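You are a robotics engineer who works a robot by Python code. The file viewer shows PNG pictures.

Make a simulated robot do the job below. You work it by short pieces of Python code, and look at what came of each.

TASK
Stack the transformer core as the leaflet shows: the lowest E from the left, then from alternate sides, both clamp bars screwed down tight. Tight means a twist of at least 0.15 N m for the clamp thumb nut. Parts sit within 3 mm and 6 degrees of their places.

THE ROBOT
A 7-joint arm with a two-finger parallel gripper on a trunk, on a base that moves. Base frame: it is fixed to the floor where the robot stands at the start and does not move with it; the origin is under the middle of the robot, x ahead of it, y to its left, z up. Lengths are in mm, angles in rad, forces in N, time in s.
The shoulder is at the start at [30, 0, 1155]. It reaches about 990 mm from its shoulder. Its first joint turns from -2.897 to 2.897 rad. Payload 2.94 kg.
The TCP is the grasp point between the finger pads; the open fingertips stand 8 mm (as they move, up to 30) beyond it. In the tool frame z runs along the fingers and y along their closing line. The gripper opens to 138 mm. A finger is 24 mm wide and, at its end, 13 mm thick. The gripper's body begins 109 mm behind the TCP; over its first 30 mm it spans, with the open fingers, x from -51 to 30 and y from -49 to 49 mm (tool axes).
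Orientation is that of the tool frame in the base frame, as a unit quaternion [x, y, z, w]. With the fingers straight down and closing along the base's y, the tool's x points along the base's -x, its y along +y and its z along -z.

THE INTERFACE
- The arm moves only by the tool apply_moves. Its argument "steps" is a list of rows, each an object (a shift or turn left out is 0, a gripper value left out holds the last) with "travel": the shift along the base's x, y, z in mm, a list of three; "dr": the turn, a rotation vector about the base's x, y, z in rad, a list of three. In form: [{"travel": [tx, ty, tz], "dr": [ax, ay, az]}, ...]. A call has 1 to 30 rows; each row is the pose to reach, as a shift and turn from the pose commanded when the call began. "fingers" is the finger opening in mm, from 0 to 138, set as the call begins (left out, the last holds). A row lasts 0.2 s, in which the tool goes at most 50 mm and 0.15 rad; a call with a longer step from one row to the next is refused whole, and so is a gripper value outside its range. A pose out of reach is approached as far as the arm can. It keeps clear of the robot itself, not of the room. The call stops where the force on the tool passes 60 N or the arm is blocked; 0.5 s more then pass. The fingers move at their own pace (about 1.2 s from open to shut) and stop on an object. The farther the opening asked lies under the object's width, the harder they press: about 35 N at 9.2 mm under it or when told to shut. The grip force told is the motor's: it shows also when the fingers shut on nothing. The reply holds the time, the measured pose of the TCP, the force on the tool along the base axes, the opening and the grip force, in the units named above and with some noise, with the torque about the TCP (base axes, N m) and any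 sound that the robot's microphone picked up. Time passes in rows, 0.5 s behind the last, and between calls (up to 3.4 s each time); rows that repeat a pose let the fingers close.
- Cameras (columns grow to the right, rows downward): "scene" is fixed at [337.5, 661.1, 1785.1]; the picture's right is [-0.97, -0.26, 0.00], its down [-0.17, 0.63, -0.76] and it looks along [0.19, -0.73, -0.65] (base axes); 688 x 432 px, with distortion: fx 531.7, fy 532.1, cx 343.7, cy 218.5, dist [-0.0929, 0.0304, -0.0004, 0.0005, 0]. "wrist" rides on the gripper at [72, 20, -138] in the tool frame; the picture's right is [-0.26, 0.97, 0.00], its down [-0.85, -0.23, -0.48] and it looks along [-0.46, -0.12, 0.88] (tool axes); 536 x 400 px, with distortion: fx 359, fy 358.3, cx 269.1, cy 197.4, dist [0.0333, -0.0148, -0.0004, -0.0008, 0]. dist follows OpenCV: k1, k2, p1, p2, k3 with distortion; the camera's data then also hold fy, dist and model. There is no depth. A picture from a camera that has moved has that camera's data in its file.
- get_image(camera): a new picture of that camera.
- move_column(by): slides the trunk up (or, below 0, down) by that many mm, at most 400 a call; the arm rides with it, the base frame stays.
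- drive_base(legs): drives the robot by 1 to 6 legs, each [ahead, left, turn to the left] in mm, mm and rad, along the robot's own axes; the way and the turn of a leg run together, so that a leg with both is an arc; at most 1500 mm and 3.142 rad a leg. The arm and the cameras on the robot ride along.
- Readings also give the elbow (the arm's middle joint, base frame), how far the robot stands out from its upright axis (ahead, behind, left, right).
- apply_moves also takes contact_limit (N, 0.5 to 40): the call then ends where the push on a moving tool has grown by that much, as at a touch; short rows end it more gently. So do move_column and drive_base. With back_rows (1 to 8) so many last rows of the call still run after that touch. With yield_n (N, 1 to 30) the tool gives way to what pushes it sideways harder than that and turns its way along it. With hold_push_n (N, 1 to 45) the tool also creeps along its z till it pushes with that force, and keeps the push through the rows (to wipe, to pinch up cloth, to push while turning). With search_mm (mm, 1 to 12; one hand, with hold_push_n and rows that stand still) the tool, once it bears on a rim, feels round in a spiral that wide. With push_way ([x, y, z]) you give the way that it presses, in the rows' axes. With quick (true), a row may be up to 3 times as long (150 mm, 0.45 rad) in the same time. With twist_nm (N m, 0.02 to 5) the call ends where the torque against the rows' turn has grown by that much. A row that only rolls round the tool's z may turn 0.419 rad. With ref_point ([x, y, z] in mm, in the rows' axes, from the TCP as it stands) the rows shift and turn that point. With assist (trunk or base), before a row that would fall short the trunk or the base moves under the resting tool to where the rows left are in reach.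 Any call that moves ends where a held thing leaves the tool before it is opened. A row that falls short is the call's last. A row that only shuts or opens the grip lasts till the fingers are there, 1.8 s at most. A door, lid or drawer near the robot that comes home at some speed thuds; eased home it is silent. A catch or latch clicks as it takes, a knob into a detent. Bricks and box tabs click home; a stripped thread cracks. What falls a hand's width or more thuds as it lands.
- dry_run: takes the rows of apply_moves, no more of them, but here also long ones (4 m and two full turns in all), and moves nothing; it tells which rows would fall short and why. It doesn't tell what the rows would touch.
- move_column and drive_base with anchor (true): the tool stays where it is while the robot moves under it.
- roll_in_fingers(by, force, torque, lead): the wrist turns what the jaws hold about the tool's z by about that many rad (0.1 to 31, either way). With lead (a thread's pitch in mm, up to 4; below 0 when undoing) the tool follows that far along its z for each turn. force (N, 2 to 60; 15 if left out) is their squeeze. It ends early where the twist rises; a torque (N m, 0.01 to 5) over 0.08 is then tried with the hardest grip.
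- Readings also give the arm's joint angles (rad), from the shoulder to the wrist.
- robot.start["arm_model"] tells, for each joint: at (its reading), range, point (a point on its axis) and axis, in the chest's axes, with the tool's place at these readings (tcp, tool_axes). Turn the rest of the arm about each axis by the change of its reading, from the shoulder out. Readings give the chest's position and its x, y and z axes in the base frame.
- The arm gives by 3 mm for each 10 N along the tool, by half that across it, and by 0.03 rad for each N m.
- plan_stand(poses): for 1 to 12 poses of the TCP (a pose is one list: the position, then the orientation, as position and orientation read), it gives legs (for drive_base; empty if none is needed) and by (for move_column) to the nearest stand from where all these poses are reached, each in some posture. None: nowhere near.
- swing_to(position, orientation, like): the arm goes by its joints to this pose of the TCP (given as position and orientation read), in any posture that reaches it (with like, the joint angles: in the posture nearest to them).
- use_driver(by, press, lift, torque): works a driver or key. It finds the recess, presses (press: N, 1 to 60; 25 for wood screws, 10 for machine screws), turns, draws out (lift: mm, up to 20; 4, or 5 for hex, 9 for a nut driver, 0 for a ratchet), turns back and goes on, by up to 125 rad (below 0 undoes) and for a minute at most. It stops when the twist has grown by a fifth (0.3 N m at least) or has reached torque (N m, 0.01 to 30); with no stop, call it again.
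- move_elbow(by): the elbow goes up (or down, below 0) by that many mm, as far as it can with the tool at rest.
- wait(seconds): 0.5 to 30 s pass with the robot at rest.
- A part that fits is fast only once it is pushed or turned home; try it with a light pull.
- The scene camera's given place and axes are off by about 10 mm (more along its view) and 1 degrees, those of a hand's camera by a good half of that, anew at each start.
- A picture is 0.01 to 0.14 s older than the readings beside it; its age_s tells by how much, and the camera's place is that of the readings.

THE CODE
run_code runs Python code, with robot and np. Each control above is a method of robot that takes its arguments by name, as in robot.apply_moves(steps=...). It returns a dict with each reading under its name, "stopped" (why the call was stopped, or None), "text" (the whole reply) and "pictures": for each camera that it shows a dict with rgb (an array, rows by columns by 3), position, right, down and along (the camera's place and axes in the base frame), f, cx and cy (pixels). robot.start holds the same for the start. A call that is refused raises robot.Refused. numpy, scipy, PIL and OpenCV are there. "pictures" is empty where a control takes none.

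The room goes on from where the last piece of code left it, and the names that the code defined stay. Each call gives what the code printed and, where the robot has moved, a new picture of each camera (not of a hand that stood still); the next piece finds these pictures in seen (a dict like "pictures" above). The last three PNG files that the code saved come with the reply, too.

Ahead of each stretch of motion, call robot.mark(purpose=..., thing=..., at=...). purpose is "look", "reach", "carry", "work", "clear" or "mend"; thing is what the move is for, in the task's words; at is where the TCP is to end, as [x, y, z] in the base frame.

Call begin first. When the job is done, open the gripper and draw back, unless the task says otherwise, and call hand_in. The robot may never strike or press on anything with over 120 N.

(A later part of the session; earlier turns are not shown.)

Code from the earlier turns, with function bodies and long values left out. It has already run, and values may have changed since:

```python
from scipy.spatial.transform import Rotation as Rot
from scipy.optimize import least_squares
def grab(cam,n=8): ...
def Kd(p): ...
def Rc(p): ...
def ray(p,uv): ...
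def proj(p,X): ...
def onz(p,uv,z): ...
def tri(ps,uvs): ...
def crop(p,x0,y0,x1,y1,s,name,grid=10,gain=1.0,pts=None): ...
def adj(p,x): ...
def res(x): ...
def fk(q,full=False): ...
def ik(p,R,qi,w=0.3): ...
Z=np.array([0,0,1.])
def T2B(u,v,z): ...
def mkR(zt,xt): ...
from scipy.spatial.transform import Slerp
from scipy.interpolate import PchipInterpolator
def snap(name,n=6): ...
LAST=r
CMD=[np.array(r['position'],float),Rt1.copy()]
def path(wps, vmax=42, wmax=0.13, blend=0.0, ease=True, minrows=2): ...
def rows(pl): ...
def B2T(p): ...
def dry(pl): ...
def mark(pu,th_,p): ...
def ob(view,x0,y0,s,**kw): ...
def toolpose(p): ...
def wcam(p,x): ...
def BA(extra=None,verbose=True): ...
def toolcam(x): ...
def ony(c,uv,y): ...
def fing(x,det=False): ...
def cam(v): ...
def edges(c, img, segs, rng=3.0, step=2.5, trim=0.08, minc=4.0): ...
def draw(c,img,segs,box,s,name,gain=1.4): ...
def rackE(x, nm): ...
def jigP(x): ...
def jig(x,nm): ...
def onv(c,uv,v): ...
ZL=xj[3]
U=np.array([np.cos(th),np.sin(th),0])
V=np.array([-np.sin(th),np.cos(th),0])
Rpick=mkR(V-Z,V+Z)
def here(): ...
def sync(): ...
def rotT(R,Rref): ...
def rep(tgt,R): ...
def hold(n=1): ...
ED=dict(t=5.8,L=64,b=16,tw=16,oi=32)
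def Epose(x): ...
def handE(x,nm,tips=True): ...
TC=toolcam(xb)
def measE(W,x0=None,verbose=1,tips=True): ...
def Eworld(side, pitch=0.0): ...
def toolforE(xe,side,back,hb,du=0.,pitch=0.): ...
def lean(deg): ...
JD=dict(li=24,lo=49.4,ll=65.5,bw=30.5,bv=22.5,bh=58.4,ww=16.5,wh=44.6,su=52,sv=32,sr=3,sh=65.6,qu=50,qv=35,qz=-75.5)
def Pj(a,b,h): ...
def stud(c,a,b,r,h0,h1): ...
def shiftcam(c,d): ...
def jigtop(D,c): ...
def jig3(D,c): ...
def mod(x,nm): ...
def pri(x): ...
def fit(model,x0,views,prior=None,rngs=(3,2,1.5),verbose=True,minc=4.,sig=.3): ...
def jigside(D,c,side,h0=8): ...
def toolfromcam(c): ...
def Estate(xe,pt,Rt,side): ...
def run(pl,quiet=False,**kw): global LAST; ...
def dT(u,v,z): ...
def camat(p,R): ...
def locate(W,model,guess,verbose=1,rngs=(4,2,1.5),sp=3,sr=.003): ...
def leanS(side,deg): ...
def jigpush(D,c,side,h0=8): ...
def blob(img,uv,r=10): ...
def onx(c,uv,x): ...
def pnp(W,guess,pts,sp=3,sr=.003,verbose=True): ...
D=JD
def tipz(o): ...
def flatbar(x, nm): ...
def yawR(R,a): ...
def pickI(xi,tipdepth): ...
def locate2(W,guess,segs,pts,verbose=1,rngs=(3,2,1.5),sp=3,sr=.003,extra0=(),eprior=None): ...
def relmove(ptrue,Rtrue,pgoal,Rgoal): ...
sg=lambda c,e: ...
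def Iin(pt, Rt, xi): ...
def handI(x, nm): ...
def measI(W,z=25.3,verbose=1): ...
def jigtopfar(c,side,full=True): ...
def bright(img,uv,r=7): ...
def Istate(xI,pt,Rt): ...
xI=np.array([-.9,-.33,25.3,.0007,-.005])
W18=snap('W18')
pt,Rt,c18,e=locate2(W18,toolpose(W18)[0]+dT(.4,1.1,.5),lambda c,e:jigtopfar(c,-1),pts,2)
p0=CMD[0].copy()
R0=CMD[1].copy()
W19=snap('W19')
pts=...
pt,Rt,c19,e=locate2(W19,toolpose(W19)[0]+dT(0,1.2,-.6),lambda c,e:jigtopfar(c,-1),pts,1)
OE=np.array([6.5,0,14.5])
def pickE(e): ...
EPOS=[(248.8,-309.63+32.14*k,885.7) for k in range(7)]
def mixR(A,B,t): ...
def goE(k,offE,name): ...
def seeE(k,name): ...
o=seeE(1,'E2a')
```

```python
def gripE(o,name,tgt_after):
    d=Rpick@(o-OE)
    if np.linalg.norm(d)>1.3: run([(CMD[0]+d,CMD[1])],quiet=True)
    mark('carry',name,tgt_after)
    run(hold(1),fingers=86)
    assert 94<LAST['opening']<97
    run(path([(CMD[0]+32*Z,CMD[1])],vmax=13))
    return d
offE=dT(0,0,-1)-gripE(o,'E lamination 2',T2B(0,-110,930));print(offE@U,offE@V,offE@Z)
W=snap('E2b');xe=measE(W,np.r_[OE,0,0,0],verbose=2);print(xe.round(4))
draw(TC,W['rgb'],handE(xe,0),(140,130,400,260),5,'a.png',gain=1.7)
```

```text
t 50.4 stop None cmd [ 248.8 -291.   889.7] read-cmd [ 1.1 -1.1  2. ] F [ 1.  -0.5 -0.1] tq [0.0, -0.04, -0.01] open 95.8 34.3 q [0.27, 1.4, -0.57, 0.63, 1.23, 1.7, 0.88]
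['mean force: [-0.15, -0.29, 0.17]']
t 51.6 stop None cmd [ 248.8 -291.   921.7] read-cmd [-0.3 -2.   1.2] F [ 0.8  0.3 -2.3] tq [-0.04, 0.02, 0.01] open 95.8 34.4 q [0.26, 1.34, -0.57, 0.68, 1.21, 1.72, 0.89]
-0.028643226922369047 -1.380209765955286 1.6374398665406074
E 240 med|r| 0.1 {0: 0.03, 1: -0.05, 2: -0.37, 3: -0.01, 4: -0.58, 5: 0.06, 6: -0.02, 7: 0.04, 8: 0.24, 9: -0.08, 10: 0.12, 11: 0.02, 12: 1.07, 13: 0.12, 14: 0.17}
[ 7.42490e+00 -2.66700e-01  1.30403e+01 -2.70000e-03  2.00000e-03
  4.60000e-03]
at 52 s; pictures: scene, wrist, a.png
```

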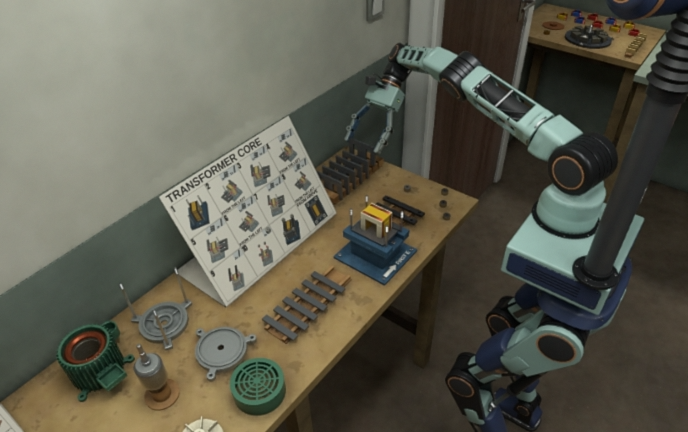

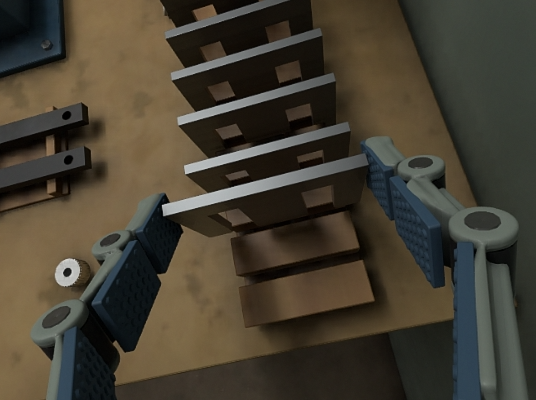

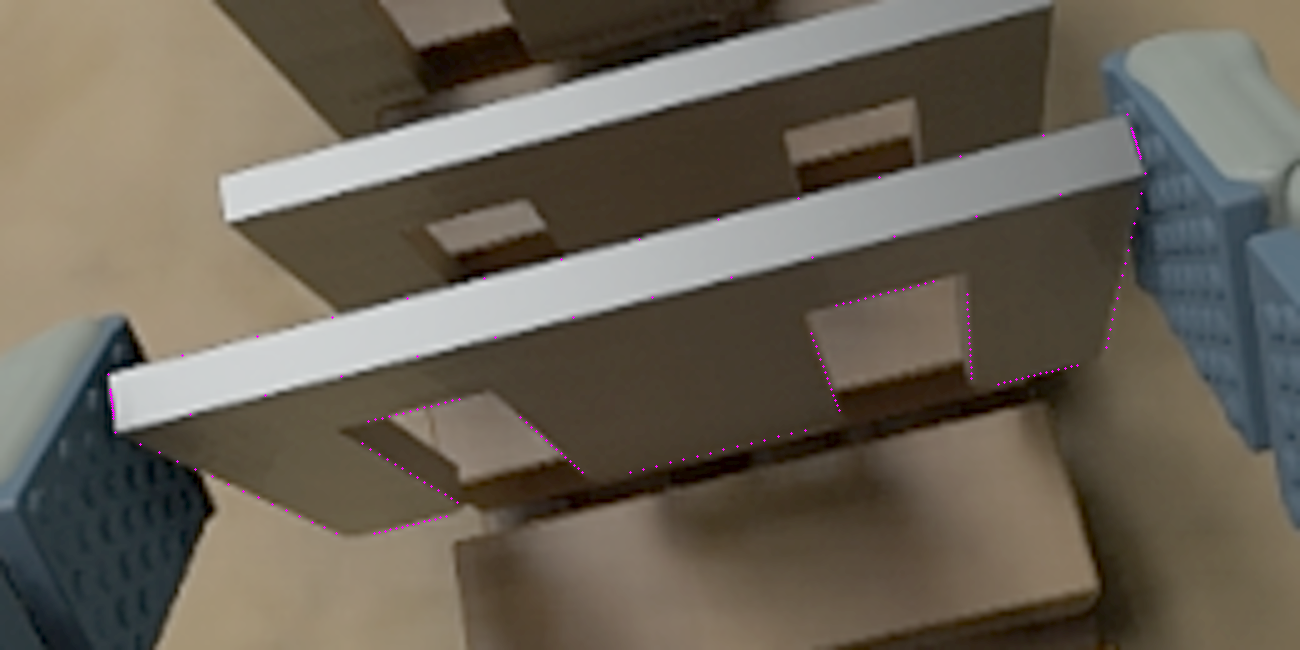

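```python
TH=5.6
def rollR(R,a): return R@Rot.from_rotvec([0,0,a]).as_matrix()
print(rollR(Rpick,np.pi/2)[:,0]@U,rollR(Rpick,-np.pi/2)[:,0]@U)
def carryR(xe,hb,offR,back=112):
    tgt,Rt=toolforE(xe,-1,back,hb);tgt=tgt-offR;t0=B2T(CMD[0]);v0=t0[1]
    K=np.array([t0,[225,v0-4,970],[140,min(v0,-215)+5,1002],[45,-185,985],[4,-140,955+hb*.8],B2T(tgt)])
    n=15;s=np.r_[0,np.cumsum(np.linalg.norm(np.diff(K,axis=0),axis=1))];f=PchipInterpolator(s/s[-1],K)
    w=np.ones(n);w[0]=.6;w[-3:]=[.85,.6,.3];t=np.cumsum(w)/w.sum()
    ra=np.array([0,.08,.2,.3,.32,.32,.32,.32,.32,.32,.3,.22,.12,0,0]);ra=np.cumsum(ra)/ra.sum()*np.pi
    R0=CMD[1];Rend=rollR(R0,-np.pi);dR=Rot.from_matrix(Rt@Rend.T).as_rotvec();fr=np.r_[np.zeros(n-2),.6,1]
    return [(T2B(*f(t[i])),Rot.from_rotvec(dR*fr[i]).as_matrix()@rollR(R0,-ra[i])) for i in range(n)],tgt
pl,tgt=carryR(xe,TH+4,dT(0,-1,1));dry(pl)
o,R=Epose(xe)
for p,Rr in pl:
    cs=B2T([p+Rr@(o+R@[a,s_,0]) for a in(-48,48) for s_ in(0,64)]);print(B2T(p).round(),'low',cs[cs[:,2].argmin()].round(),'left',cs[cs[:,1].argmax()].round(),'cam',B2T(p+Rr@TC['position']).round())
```

```text
0.9999999999999999 -0.9999999999999999
would fall short: row 13, 14 (row 13: joint 6, 7 at its end (1 is at the shoulder); short by 1.0 mm and 0.314 rad; another posture of the arm reaches the last pose; with assist the robot looks for a place from which the rows are in reach)
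[ 243. -293.  941.] low [ 195. -278.  872.] left [ 195. -278.  872.] cam [ 264. -333. 1089.]
[ 229. -295.  966.] low [ 184. -283.  895.] left [ 280. -278.  901.] cam [ 243. -334. 1115.]
[ 208. -294.  982.] low [ 172. -288.  905.] left [ 264. -269.  924.] cam [ 207. -332. 1132.]
[ 178. -292.  994.] low [ 159. -291.  912.] left [ 239. -254.  950.] cam [ 154. -332. 1142.]
[ 148. -288. 1001.] low [ 148. -289.  917.] left [ 208. -236.  970.] cam [ 101. -336. 1141.]
[ 125. -280. 1002.] low [ 144. -279.  919.] left [ 177. -216.  983.] cam [  60. -341. 1128.]
[ 104. -262.  999.] low [ 140. -255.  923.] left [ 143. -187.  991.] cam [  28. -339. 1110.]
[  84. -237.  996.] low [ 134. -220.  929.] left [ 106. -156.  995.] cam [   5. -332. 1088.]
[  65. -210.  991.] low [ 124. -181.  937.] left [  68. -126.  993.] cam [  -9. -323. 1066.]
[  46. -186.  985.] low [ 107. -144.  945.] left [  30. -104.  986.] cam [ -16. -315. 1045.]
[  24. -165.  978.] low [  82. -110.  950.] left [ -9. -88. 973.] cam [ -21. -305. 1026.]
[   6. -145.  966.] low [ 58. -81. 947.] left [-37. -73. 956.] cam [ -24. -291. 1009.]
[   1. -130.  951.] low [ 49. -61. 937.] left [ 49. -61. 937.] cam [ -19. -278.  991.]
[  -0. -120.  936.] low [ 48. -52. 921.] left [ 48. -52. 921.] cam [ -21. -268.  975.]
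[  -0. -115.  927.] low [ -48. -111.  912.] left [ 48. -47. 912.] cam [ -22. -263.  966.]
at 52 s; pictures: scene, wrist
```

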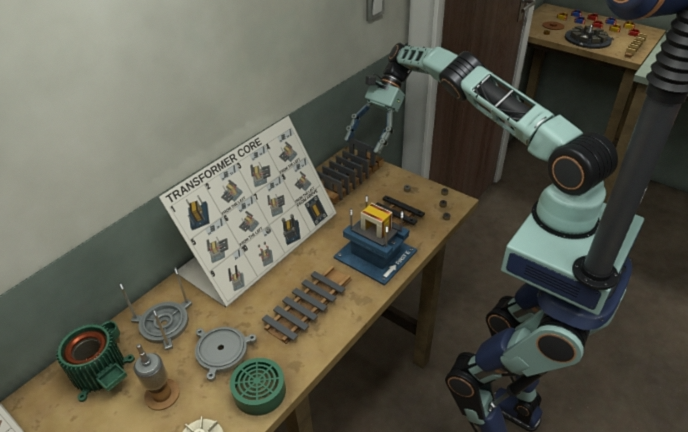

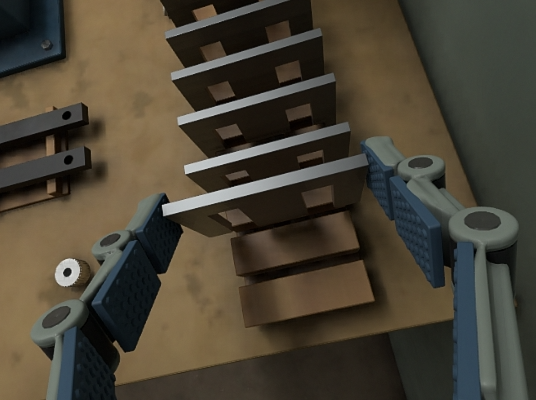

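```python
CH=np.array(LAST['chest position']);CR=np.array(LAST['chest axes']).T;qn=np.array(LAST['joint angles'])
def ikq3(p,R,qi,q3):
    pl_=CR.T@(p-CH);Rl=CR.T@R
    def r(q):
        a,B=fk(q);return np.r_[a-pl_,200*Rot.from_matrix(B@Rl.T).as_rotvec(),200*(q[2]-q3)]
    o=least_squares(r,qi);return o.x,np.linalg.norm(o.fun)
for nm,p in [('pre',tgt),('in',tgt+dT(0,52,-3)),('pre7',tgt+dT(0,0,22))]:
    q=np.array([0,.5,0,2.2,1.1,.9,-2.55])
    for q3 in(-1.0,-.8,-.6,-.4,-.2,0,.2,.4):
        qq,e=ikq3(p,pl[-1][1],q,q3);print(nm,qq.round(2),round(e,2),B2T(CR@fk(qq,True)[2][3]+CH).round())
print(B2T(LAST['elbow']),qn)
```

```text
pre [-0.53  0.93 -1.    2.16  1.42  1.57 -2.92] 0.0 [-110.  -68. 1352.]
pre [-0.39  0.79 -0.8   2.16  1.32  1.39 -2.89] 0.0 [-121. -116. 1388.]
pre [-0.22  0.69 -0.6   2.16  1.24  1.25 -2.84] 0.0 [-132. -158. 1409.]
pre [-0.06  0.64 -0.4   2.16  1.16  1.14 -2.79] 0.0 [-141. -196. 1421.]
pre [ 0.12  0.61 -0.2   2.15  1.08  1.04 -2.74] 0.0 [-151. -230. 1427.]
pre [ 0.29  0.6   0.    2.15  0.99  0.95 -2.68] 0.0 [-160. -262. 1429.]
pre [ 0.47  0.61  0.2   2.15  0.89  0.87 -2.6 ] 0.0 [-169. -294. 1427.]
pre [ 0.64  0.64  0.4   2.15  0.77  0.79 -2.51] 0.0 [-180. -328. 1421.]
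in [-0.68  0.92 -1.    2.19  1.51  1.54 -2.86] 0.0 [-132.  -31. 1353.]
in [-0.52  0.78 -0.8   2.19  1.42  1.35 -2.84] 0.0 [-136.  -82. 1390.]
in [-0.36  0.69 -0.6   2.19  1.34  1.21 -2.81] 0.0 [-141. -126. 1411.]
in [-0.19  0.63 -0.4   2.19  1.27  1.09 -2.77] 0.0 [-146. -164. 1423.]
in [-0.02  0.6  -0.2   2.19  1.19  0.99 -2.73] 0.0 [-150. -199. 1429.]
in [ 0.16  0.59  0.    2.19  1.12  0.9  -2.68] 0.0 [-155. -233. 1431.]
in [ 0.34  0.6   0.2   2.19  1.02  0.81 -2.62] 0.0 [-161. -266. 1429.]
in [ 0.51  0.63  0.4   2.19  0.91  0.72 -2.53] 0.0 [-166. -301. 1423.]
pre7 [-0.53  0.84 -1.    2.16  1.36  1.54 -2.88] 0.0 [-125.  -78. 1376.]
pre7 [-0.38  0.71 -0.8   2.16  1.27  1.37 -2.83] 0.0 [-138. -124. 1407.]
pre7 [-0.22  0.63 -0.6   2.16  1.19  1.25 -2.79] 0.0 [-149. -163. 1425.]
pre7 [-0.05  0.58 -0.4   2.16  1.11  1.15 -2.74] 0.0 [-158. -197. 1435.]
pre7 [ 0.12  0.55 -0.2   2.16  1.04  1.06 -2.68] 0.0 [-167. -228. 1441.]
pre7 [ 0.29  0.54  0.    2.16  0.96  0.98 -2.63] 0.0 [-175. -258. 1442.]
pre7 [ 0.47  0.55  0.2   2.16  0.87  0.91 -2.56] 0.0 [-184. -287. 1441.]
pre7 [ 0.64  0.58  0.4   2.16  0.77  0.84 -2.47] 0.0 [-193. -318. 1435.]
[ -38.71589549 -303.18724582 1208.        ] [ 0.257  1.337 -0.572  0.681  1.213  1.717  0.887]
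at 52 s; pictures: none, as the robot has not moved
```

```python
R0=CMD[1];Rend=pl[-1][1]
def tryp(name,pl): print(name,':',robot.dry_run(steps=rows(pl))['text'][:200])
for k in(10,11,12,13): tryp('first %d'%k,pl[:k])
A=T2B(45,-185,985)
tryp('move then roll',[(T2B(225,-295,970),R0),(A,R0),(A,rollR(R0,-1.5)),(A,rollR(R0,-3)),(A,Rend),(tgt,Rend)])
A=T2B(140,-288,1000)
tryp('roll early',[(T2B(225,-295,970),R0),(A,rollR(R0,-1.5)),(A,rollR(R0,-3)),(A,Rend),(T2B(45,-185,985),Rend),(tgt,Rend)])
tryp('no roll',[(T2B(225,-295,970),R0),(A,R0),(T2B(45,-185,985),R0),(tgt,R0)])
for a in(2.6,2.7,2.8,2.9,3.0,3.1): tryp('roll %.1f'%a,[(T2B(225,-295,970),R0),(A,R0),(T2B(45,-185,985),R0),(tgt,R0),(tgt,rollR(R0,-1.5)),(tgt,rollR(R0,-a))])
```

```text
first 10 : every row is in reach
first 11 : every row is in reach
first 12 : every row is in reach
first 13 : would fall short: row 13 (row 13: joint 6, 7 at its end (1 is at the shoulder); short by 1.0 mm and 0.314 rad; another posture of the arm reaches the last pose; with assist the robot looks for a place
move then roll : every row is in reach
roll early : every row is in reach
no roll : every row is in reach
roll 2.6 : every row is in reach
roll 2.7 : every row is in reach
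roll 2.8 : every row is in reach
roll 2.9 : every row is in reach
roll 3.0 : every row is in reach
roll 3.1 : every row is in reach
at 52 s; pictures: scene, wrist
```

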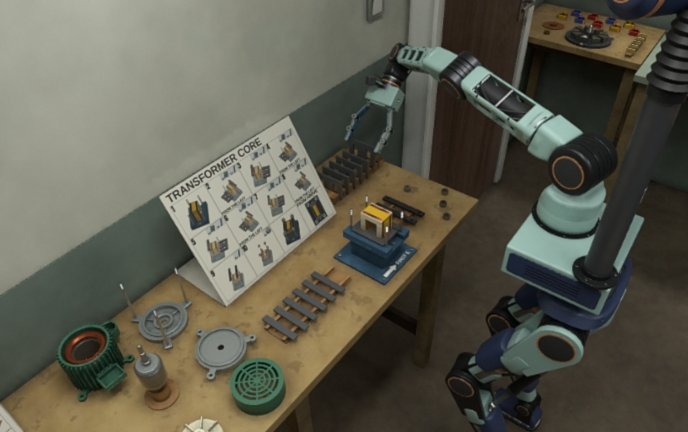

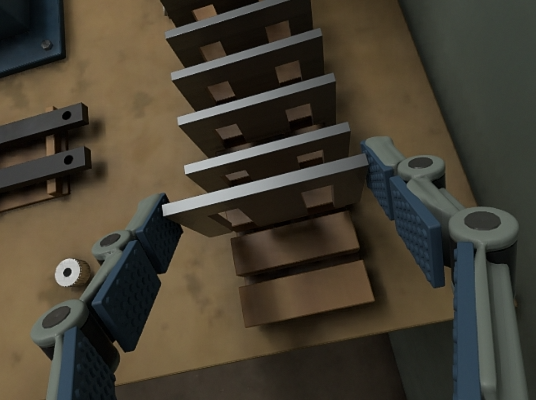

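```python
def rows(pl):
    out=[];prev=np.zeros(3)
    for p,R in pl:
        v=Rot.from_matrix(R@CMD[1].T).as_rotvec();a=np.linalg.norm(v)
        if a>2:
            w=v-2*np.pi*v/a
            if np.linalg.norm(w-prev)<np.linalg.norm(v-prev): v=w
        prev=v;out.append({'travel':[float(a) for a in p-CMD[0]],'dr':[float(a) for a in v]})
    return out
print([np.round(r['dr'],3).tolist() for r in rows(pl)[-5:]]);dry(pl)
```

```text
[[-0.765, -1.827, 1.981], [-0.825, -1.971, 2.137], [-0.858, -2.049, 2.221], [-0.863, -2.048, 2.219], [-0.866, -2.048, 2.217]]
every row is in reach
at 52 s; pictures: scene, wrist
```

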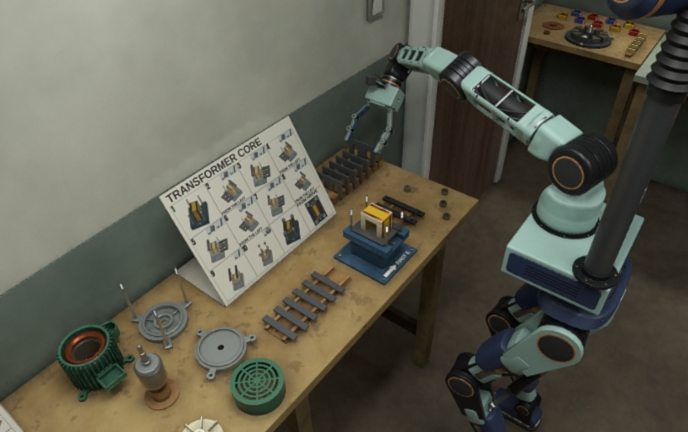

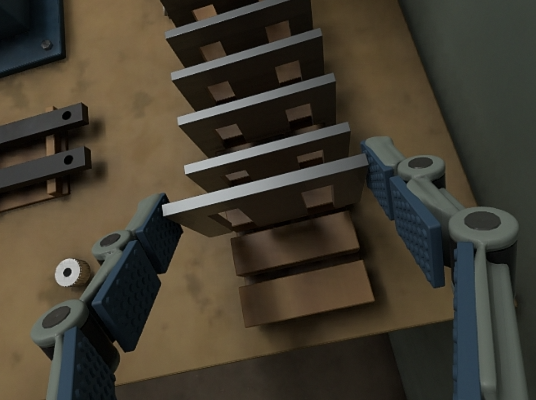

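```python
def densify(pl,wmax=.145):
    out=[];p0,R0=CMD
    for p,R in pl:
        k=int(np.ceil(max(Rot.from_matrix(R@R0.T).magnitude()/wmax,1)))
        out+=[(p0+(p-p0)*j/k,mixR(R0,R,j/k)) for j in range(1,k+1)];p0,R0=p,R
    return out
mark('carry','E lamination 2',tgt)
try: run(pl);FASTROLL=True
except robot.Refused as ex:
    print('refused',ex);FASTROLL=False
if FASTROLL:
    W=snap('E2c');crop(W,0,0,536,400,3,'a.png',gain=1.5,grid=20)
```

```text
refused row 3 steps farther than a row can; nothing moved
at 52 s; pictures: scene, wrist
```

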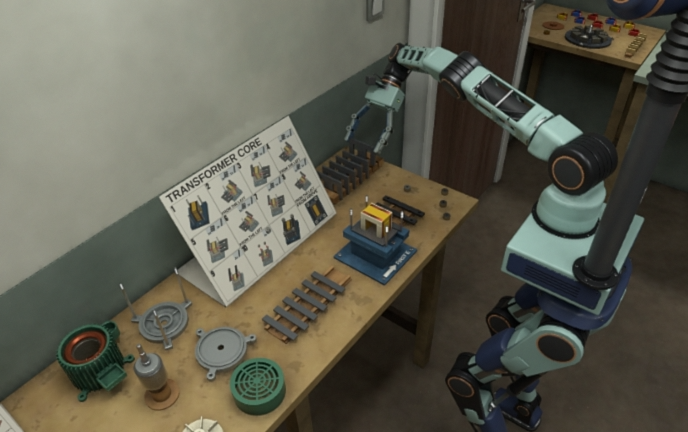

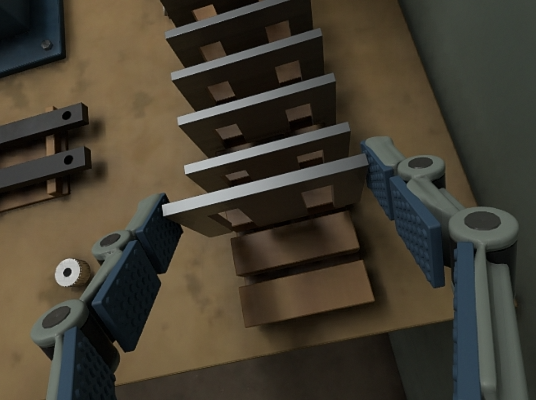

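```python
def carryR(xe,hb,offR,back=112):
    tgt,Rt=toolforE(xe,-1,back,hb);tgt=tgt-offR;t0=B2T(CMD[0]);v0=t0[1]
    K=np.array([t0,[225,v0-4,970],[140,min(v0,-215)+5,1002],[45,-185,985],[4,-140,955+hb*.8],B2T(tgt)])
    n=26;s=np.r_[0,np.cumsum(np.linalg.norm(np.diff(K,axis=0),axis=1))];f=PchipInterpolator(s/s[-1],K)
    w=np.ones(n);w[:4]=[1,1.6,1.6,1.3];w[-3:]=[.85,.6,.3];t=np.cumsum(w)/w.sum()
    ra=np.array([0,.08]+[.146]*20+[.1,.04,0,0]);ra=np.cumsum(ra)/ra.sum()*np.pi
    R0=CMD[1];Rend=rollR(R0,-np.pi);dR=Rot.from_matrix(Rt@Rend.T).as_rotvec();fr=np.r_[np.zeros(n-3),.3,.7,1]
    return [(T2B(*f(t[i])),Rot.from_rotvec(dR*fr[i]).as_matrix()@rollR(R0,-ra[i])) for i in range(n)],tgt
pl,tgt=carryR(xe,TH+4,dT(0,-1,1));dry(pl)
def chk(pl,xe):
    o,R=Epose(xe);g=np.array([[a,s_,0] for a in np.linspace(-48,48,7) for s_ in(0,20,40,64)]);m1=m2=999
    for p,Rr in pl[1:]:
        cs=B2T(p+(o+g@R.T)@Rr.T)
        d1=np.linalg.norm(np.maximum(0,np.abs(cs-[0,0,900])-[55,35,67]),axis=1).min();d2=np.linalg.norm(np.maximum(0,np.abs(cs-[249,-117-(kleft-1)*16.07,850])-[48,3+(kleft-1)*16.07,36]),axis=1).min() if kleft else 999
        m1=min(m1,d1);m2=min(m2,d2)
    print('clear of jig',round(m1,1),'of rack',round(m2,1))
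kleft=5;chk(pl,xe)
mark('carry','E lamination 2',tgt);run(pl)
W=snap('E2c');crop(W,0,0,536,400,3,'a.png',gain=1.5,grid=20)
```

```text
every row is in reach
clear of jig 12.0 of rack 30.1
t 57.2 stop None cmd [-3.000e-01 -1.150e+02  9.269e+02] read-cmd [ 0.2 -1.7  1.2] F [ 0.  -0.1 -2.2] tq [-0.06, 0.03, -0.01] open 95.8 34.3 q [0.12, 0.61, -0.2, 2.15, 1.08, 1.04, -2.74]
at 57 s; pictures: scene, wrist, a.png
```

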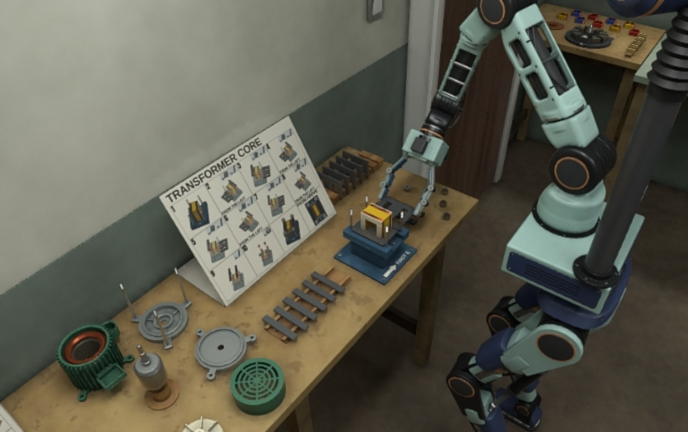

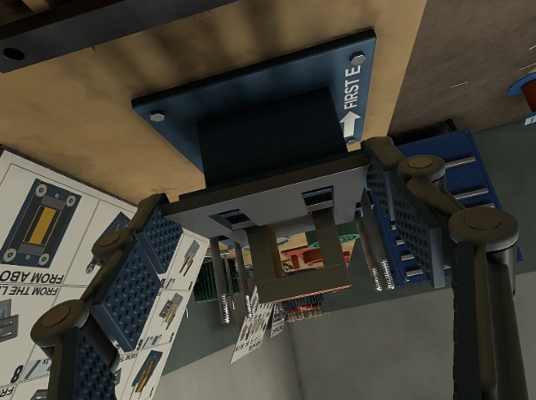

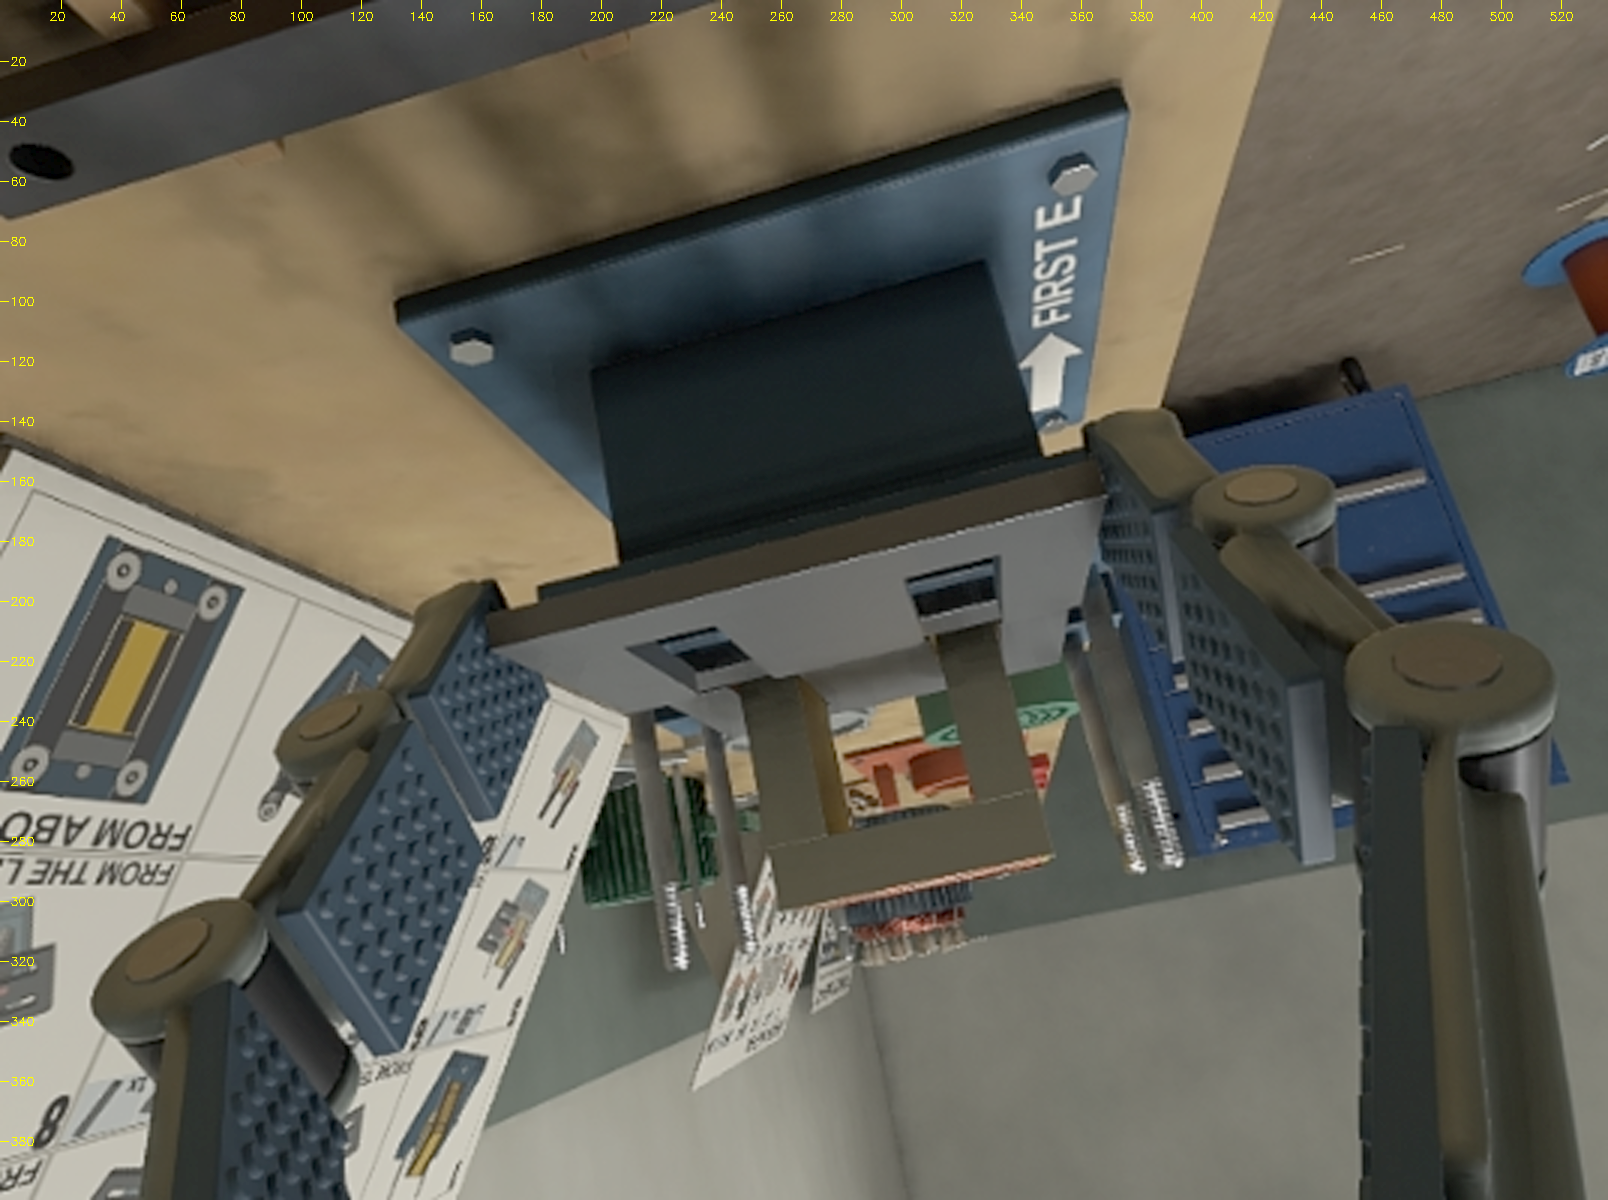

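```python
def jigside2(c,side,h0):
    D=JD;b=side*D['bv'];bw,bh,ww,wh=30.55,D['bh'],D['ww'],D['wh'];P=Pj
    sg=[(P(-bw,b,h0),P(-bw,b,bh-2),0,1),(P(bw,b,h0),P(bw,b,bh-2),0,1)]
    if h0<wh: sg+=[(P(-ww,b,wh),P(ww,b,wh),.1,.9)]
    if h0<wh-5: sg+=[(P(-ww,b,h0),P(-ww,b,wh-2),0,1),(P(ww,b,h0),P(ww,b,wh-2),0,1)]
    if h0<40: sg+=stud(c,-side*52,side*32,D['sr'],h0+2,44)+stud(c,-side*52,-side*32,D['sr'],h0+2,44)
    q=side*D['qv'];qu,qz=D['qu'],D['qz']
    sg+=[(P(-qu,q,qz),P(qu,q,qz)),(P(-qu,q,qz+3),P(-qu,q,-35),0,1),(P(qu,q,qz+3),P(qu,q,-35),0,1)]
    return sg
def Estate(xe,pt,Rt,side):
    o,R=Epose(xe);f=lambda a,s,h:B2T(pt+Rt@(o+R@np.array([a,s,h])))-[0,0,ZL];t=ED['t']/2
    print('E back',f(0,0,-t).round(2),'tip',f(0,64,-t).round(2),'tip corners h',f(-48,64,-t)[2].round(2),f(48,64,-t)[2].round(2),'rot',rotT(Rt@R,Eworld(side)));return f(0,0,-t),f(0,64,-t)
pts=[(Pj(68,-63,-73.7),(156.7,117)),(Pj(-68,-63,-73.7),(357.7,59))]
pt,Rt,c,e=locate2(W,toolpose(W)[0]+dT(0,1,-1),lambda c,e:jigside2(c,-1,12),pts,2)
xe2=measE(W,xe,verbose=2);print(xe2.round(4));Estate(xe,pt,Rt,-1);Estate(xe2,pt,Rt,-1)
draw(c,W['rgb'],jigside2(c,-1,12),(140,40,420,340),5,'a.png',gain=1.8)
```

```text
loc 235 med|r| 0.18 {0: -0.24, 1: 0.02, 2: -0.38, 3: 0.01, 4: 0.05, 5: -0.31, 6: 0.47, 7: -0.46, 8: 0.01, 9: 0.01, 10: 0.28, 11: -0.03}
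pts [[0.0, -0.6], [-0.1, 0.1]]
tool [ 7.6000e-01 -1.1756e+02  9.2541e+02] off [ 1.08 -2.56 -1.45] rot [-0.001  -0.0008  0.0039] vs reading [ 1.07 -0.93 -2.85] [ 0.0004 -0.0009 -0.0027]
E 233 med|r| 0.11 {0: -0.05, 1: 0.04, 2: -0.26, 3: -0.6, 4: -0.14, 5: -0.97, 6: 0.29, 7: -0.18, 8: 0.19, 9: 0.25, 10: -0.07, 11: 0.14, 12: -0.01, 13: 0.03, 14: 0.13}
[ 7.50870e+00 -1.72400e-01  1.28944e+01 -3.00000e-04  2.00000e-04
  8.00000e-04]
E back [   1.07 -113.57    7.15] tip [  0.83 -49.57   7.08] tip corners h 7.04 7.13 rot [-0.001  -0.0008  0.0039]
E back [   0.99 -113.73    7.19] tip [  0.98 -49.73   7.28] tip corners h 7.16 7.41 rot [ 0.0014 -0.0026  0.0001]
at 57 s; pictures: a.png
```

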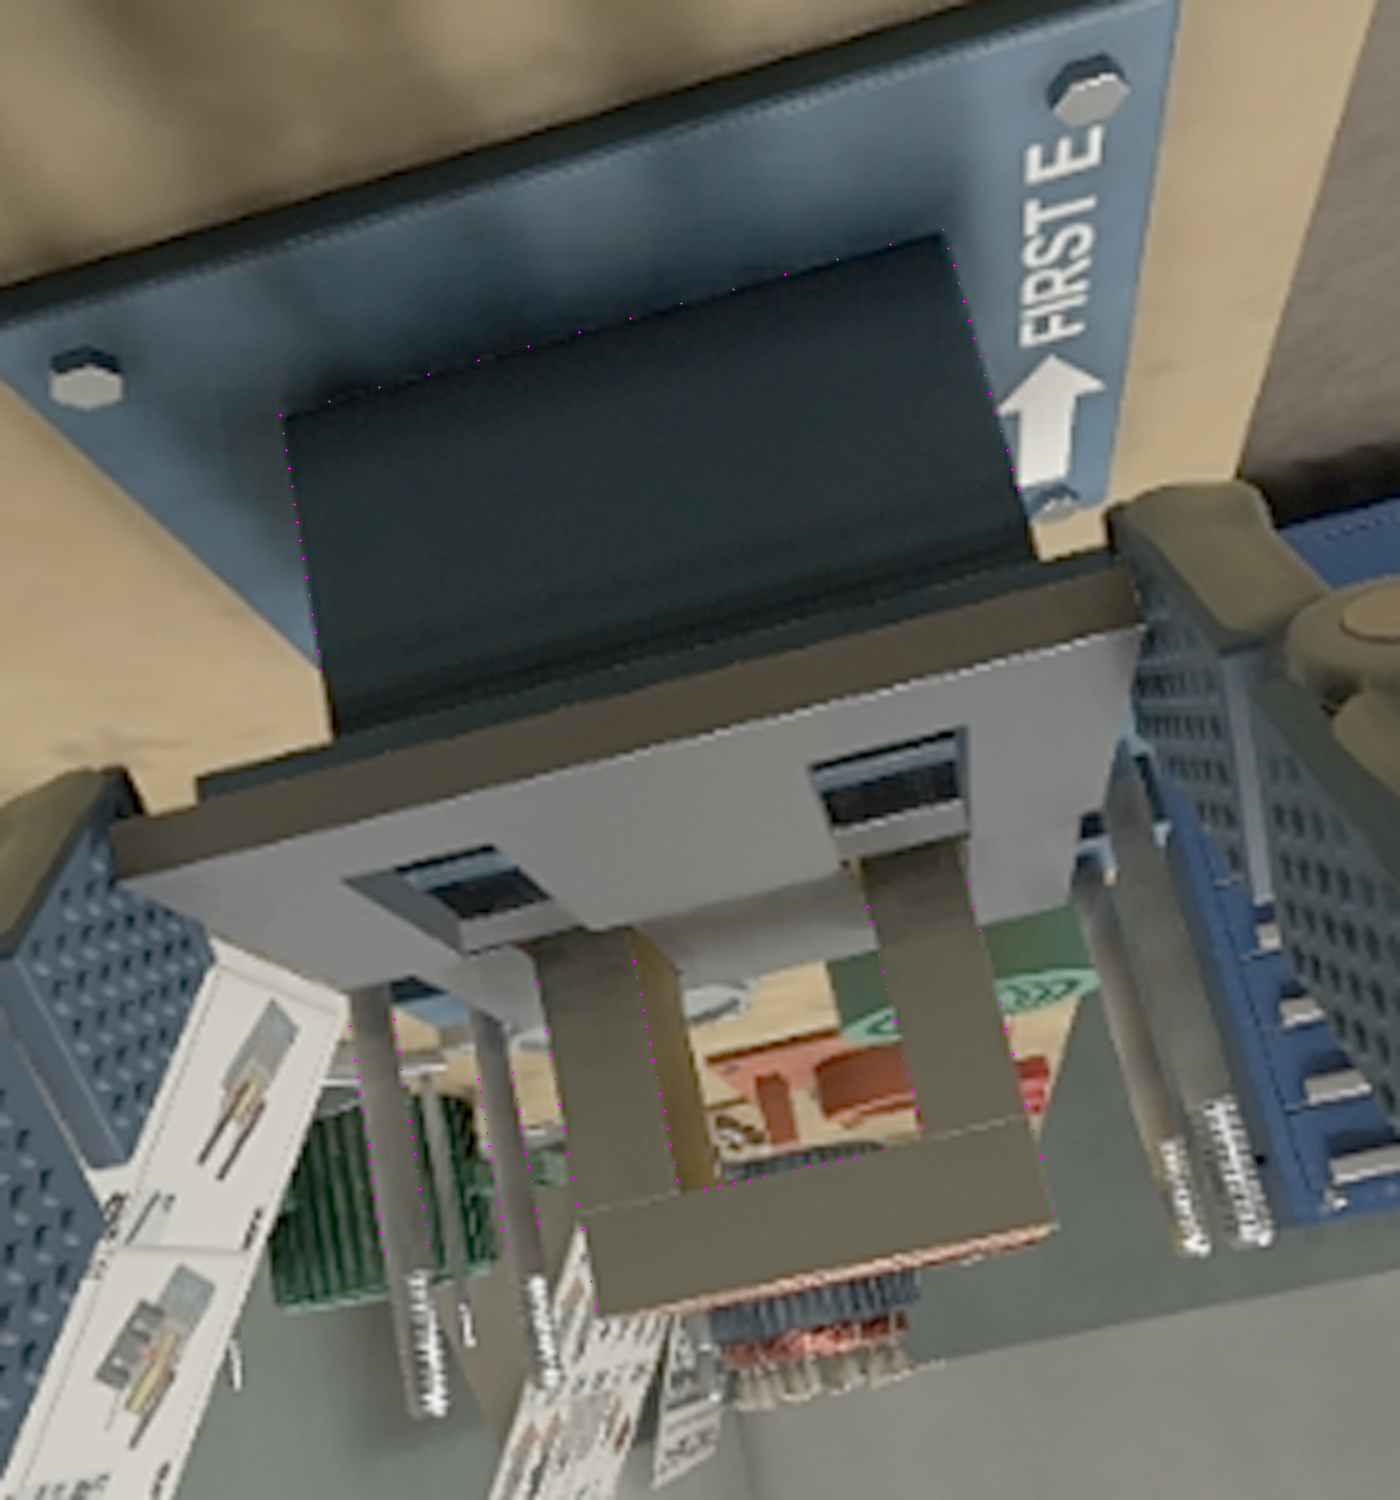

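```python
def insertE(side,b,t,hgoal,backgoal,name,lim=4):
    du=-t[0];dz=hgoal-t[2];L=abs(b[1])-backgoal;p0=CMD[0].copy();R0=CMD[1].copy()
    n=int(np.ceil((L-7)/4.7));ds=[3,7]+list(np.linspace(7,L,n+1)[1:])
    pl=[(p0+dT(du*(1 if i else .8),-side*d,dz*(1 if i else .8)),R0) for i,d in enumerate(ds)]
    mark('carry',name,pl[-1][0]);return run(pl,contact_limit=lim)
offR=pt-CMD[0]
b,t=Estate(xe,pt,Rt,-1);t[0]=.9;p_pre=pt.copy();rd_pre=toolpose(W)[0]
insertE(-1,b,t,TH+1.6,63.5,'E lamination 2');W=snap('E2d')
pt,Rt,c,e=locate2(W,toolpose(W)[0]+(p_pre-rd_pre),lambda c,e:jigside2(c,-1,17),[],2);Estate(xe,pt,Rt,-1)
draw(c,W['rgb'],jigside2(c,-1,17),(120,20,440,360),4,'a.png',gain=1.8)
```

```text
E back [   1.07 -113.57    7.15] tip [  0.83 -49.57   7.08] tip corners h 7.04 7.13 rot [-0.001  -0.0008  0.0039]
t 59.9 stop None cmd [ -1.2 -64.9 927. ] read-cmd [-0.1 -3.   0.2] F [ 1.6 -1.  -2.9] tq [-0.06, 0.02, -0.09] open 95.8 34.3 q [0.05, 0.59, -0.14, 2.19, 1.16, 0.96, -2.72]
loc 262 med|r| 0.15 {0: -0.14, 1: -0.17, 2: -0.09, 3: 0.03, 4: -0.03, 5: 0.11, 6: -0.05, 7: -0.01, 8: 0.21, 9: 0.06, 10: 0.07, 11: -0.09}
tool [-9.1000e-01 -6.9310e+01  9.2541e+02] off [ 0.31 -4.37 -1.56] rot [-0.0032 -0.003   0.0025] vs reading [-0.18 -2.81 -2.67] [-0.0006 -0.0033 -0.0008]
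E back [ -0.55 -65.35   7.14] tip [-0.71 -1.35  6.93] tip corners h 6.79 7.08 rot [-0.0032 -0.003   0.0025]
at 60 s; pictures: scene, wrist, a.png
```

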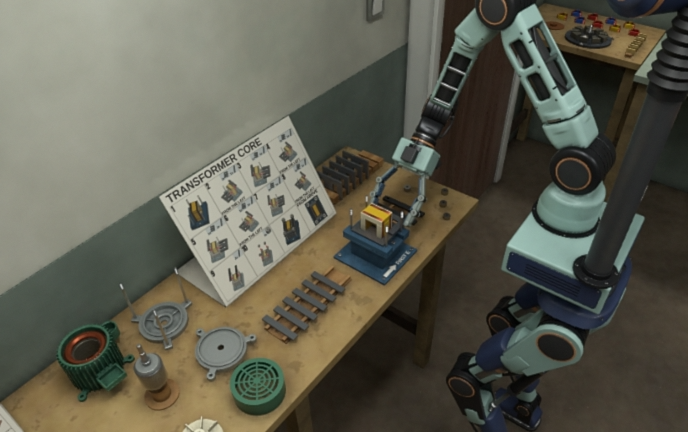

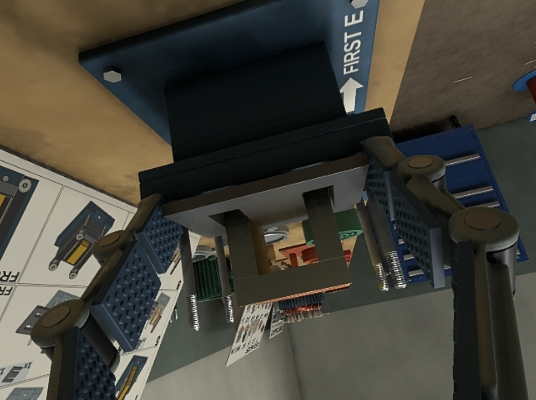

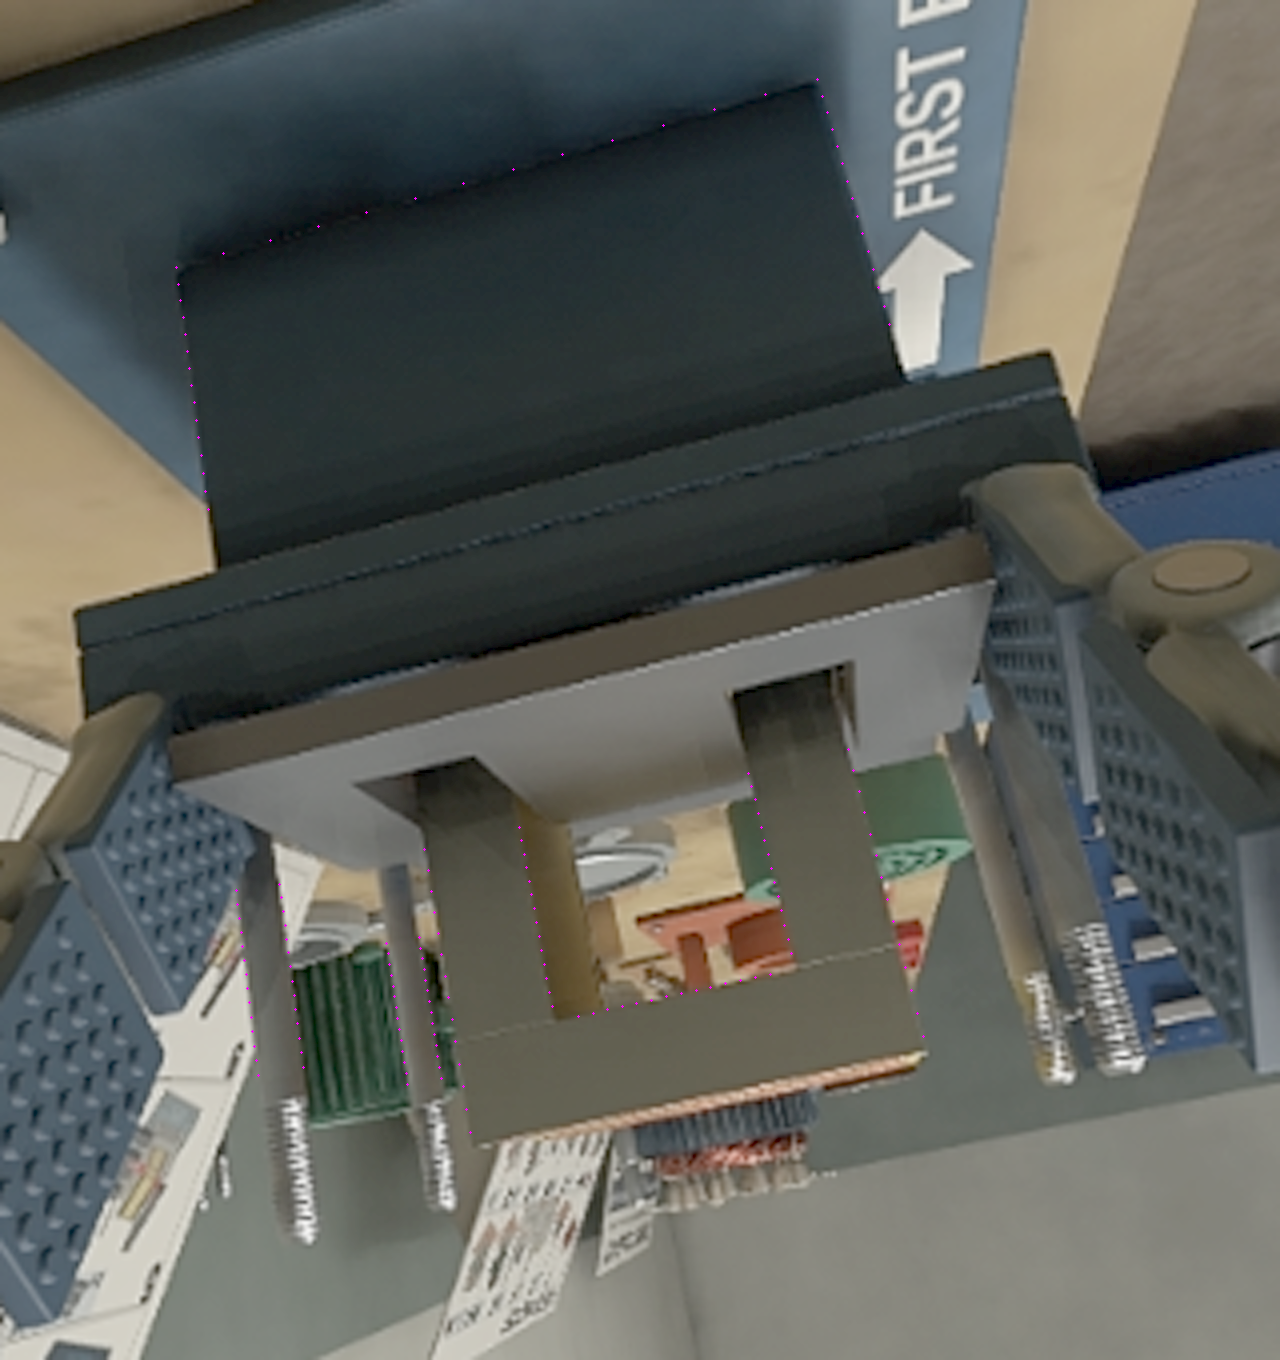

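```python
def release_prepush(side,back,htcp,off,name):
    p0=CMD[0].copy()
    mark('clear',name,p0+dT(0,side*32,12))
    run(hold(1)+[(p0+dT(0,side*12,7),leanS(side,43)),(p0+dT(0,side*32,12),leanS(side,35))],fingers=106,quiet=True)
    tgt=T2B(0,side*(back+13+6),ZL+htcp)-off
    mark('reach',name,tgt);run(path([(tgt,leanS(side,0))]),fingers=40)
release_prepush(-1,65.4,35.5,dT(.7,-2.5,-1),'E lamination 2');W=snap('E2e')
crop(W,130,60,450,400,4,'a.png',gain=1.6)
```

```text
t 63.2 stop None cmd [-7.000e-01 -8.190e+01  9.374e+02] read-cmd [ 0.8 -2.3  2. ] F [0.1 0.  0.1] tq [0.02, 0.01, 0.01] open 39.3 0.0 q [-0.71, 0.42, -0.49, 2.14, 0.32, 0.65, -1.57]
at 63 s; pictures: scene, wrist, a.png
```

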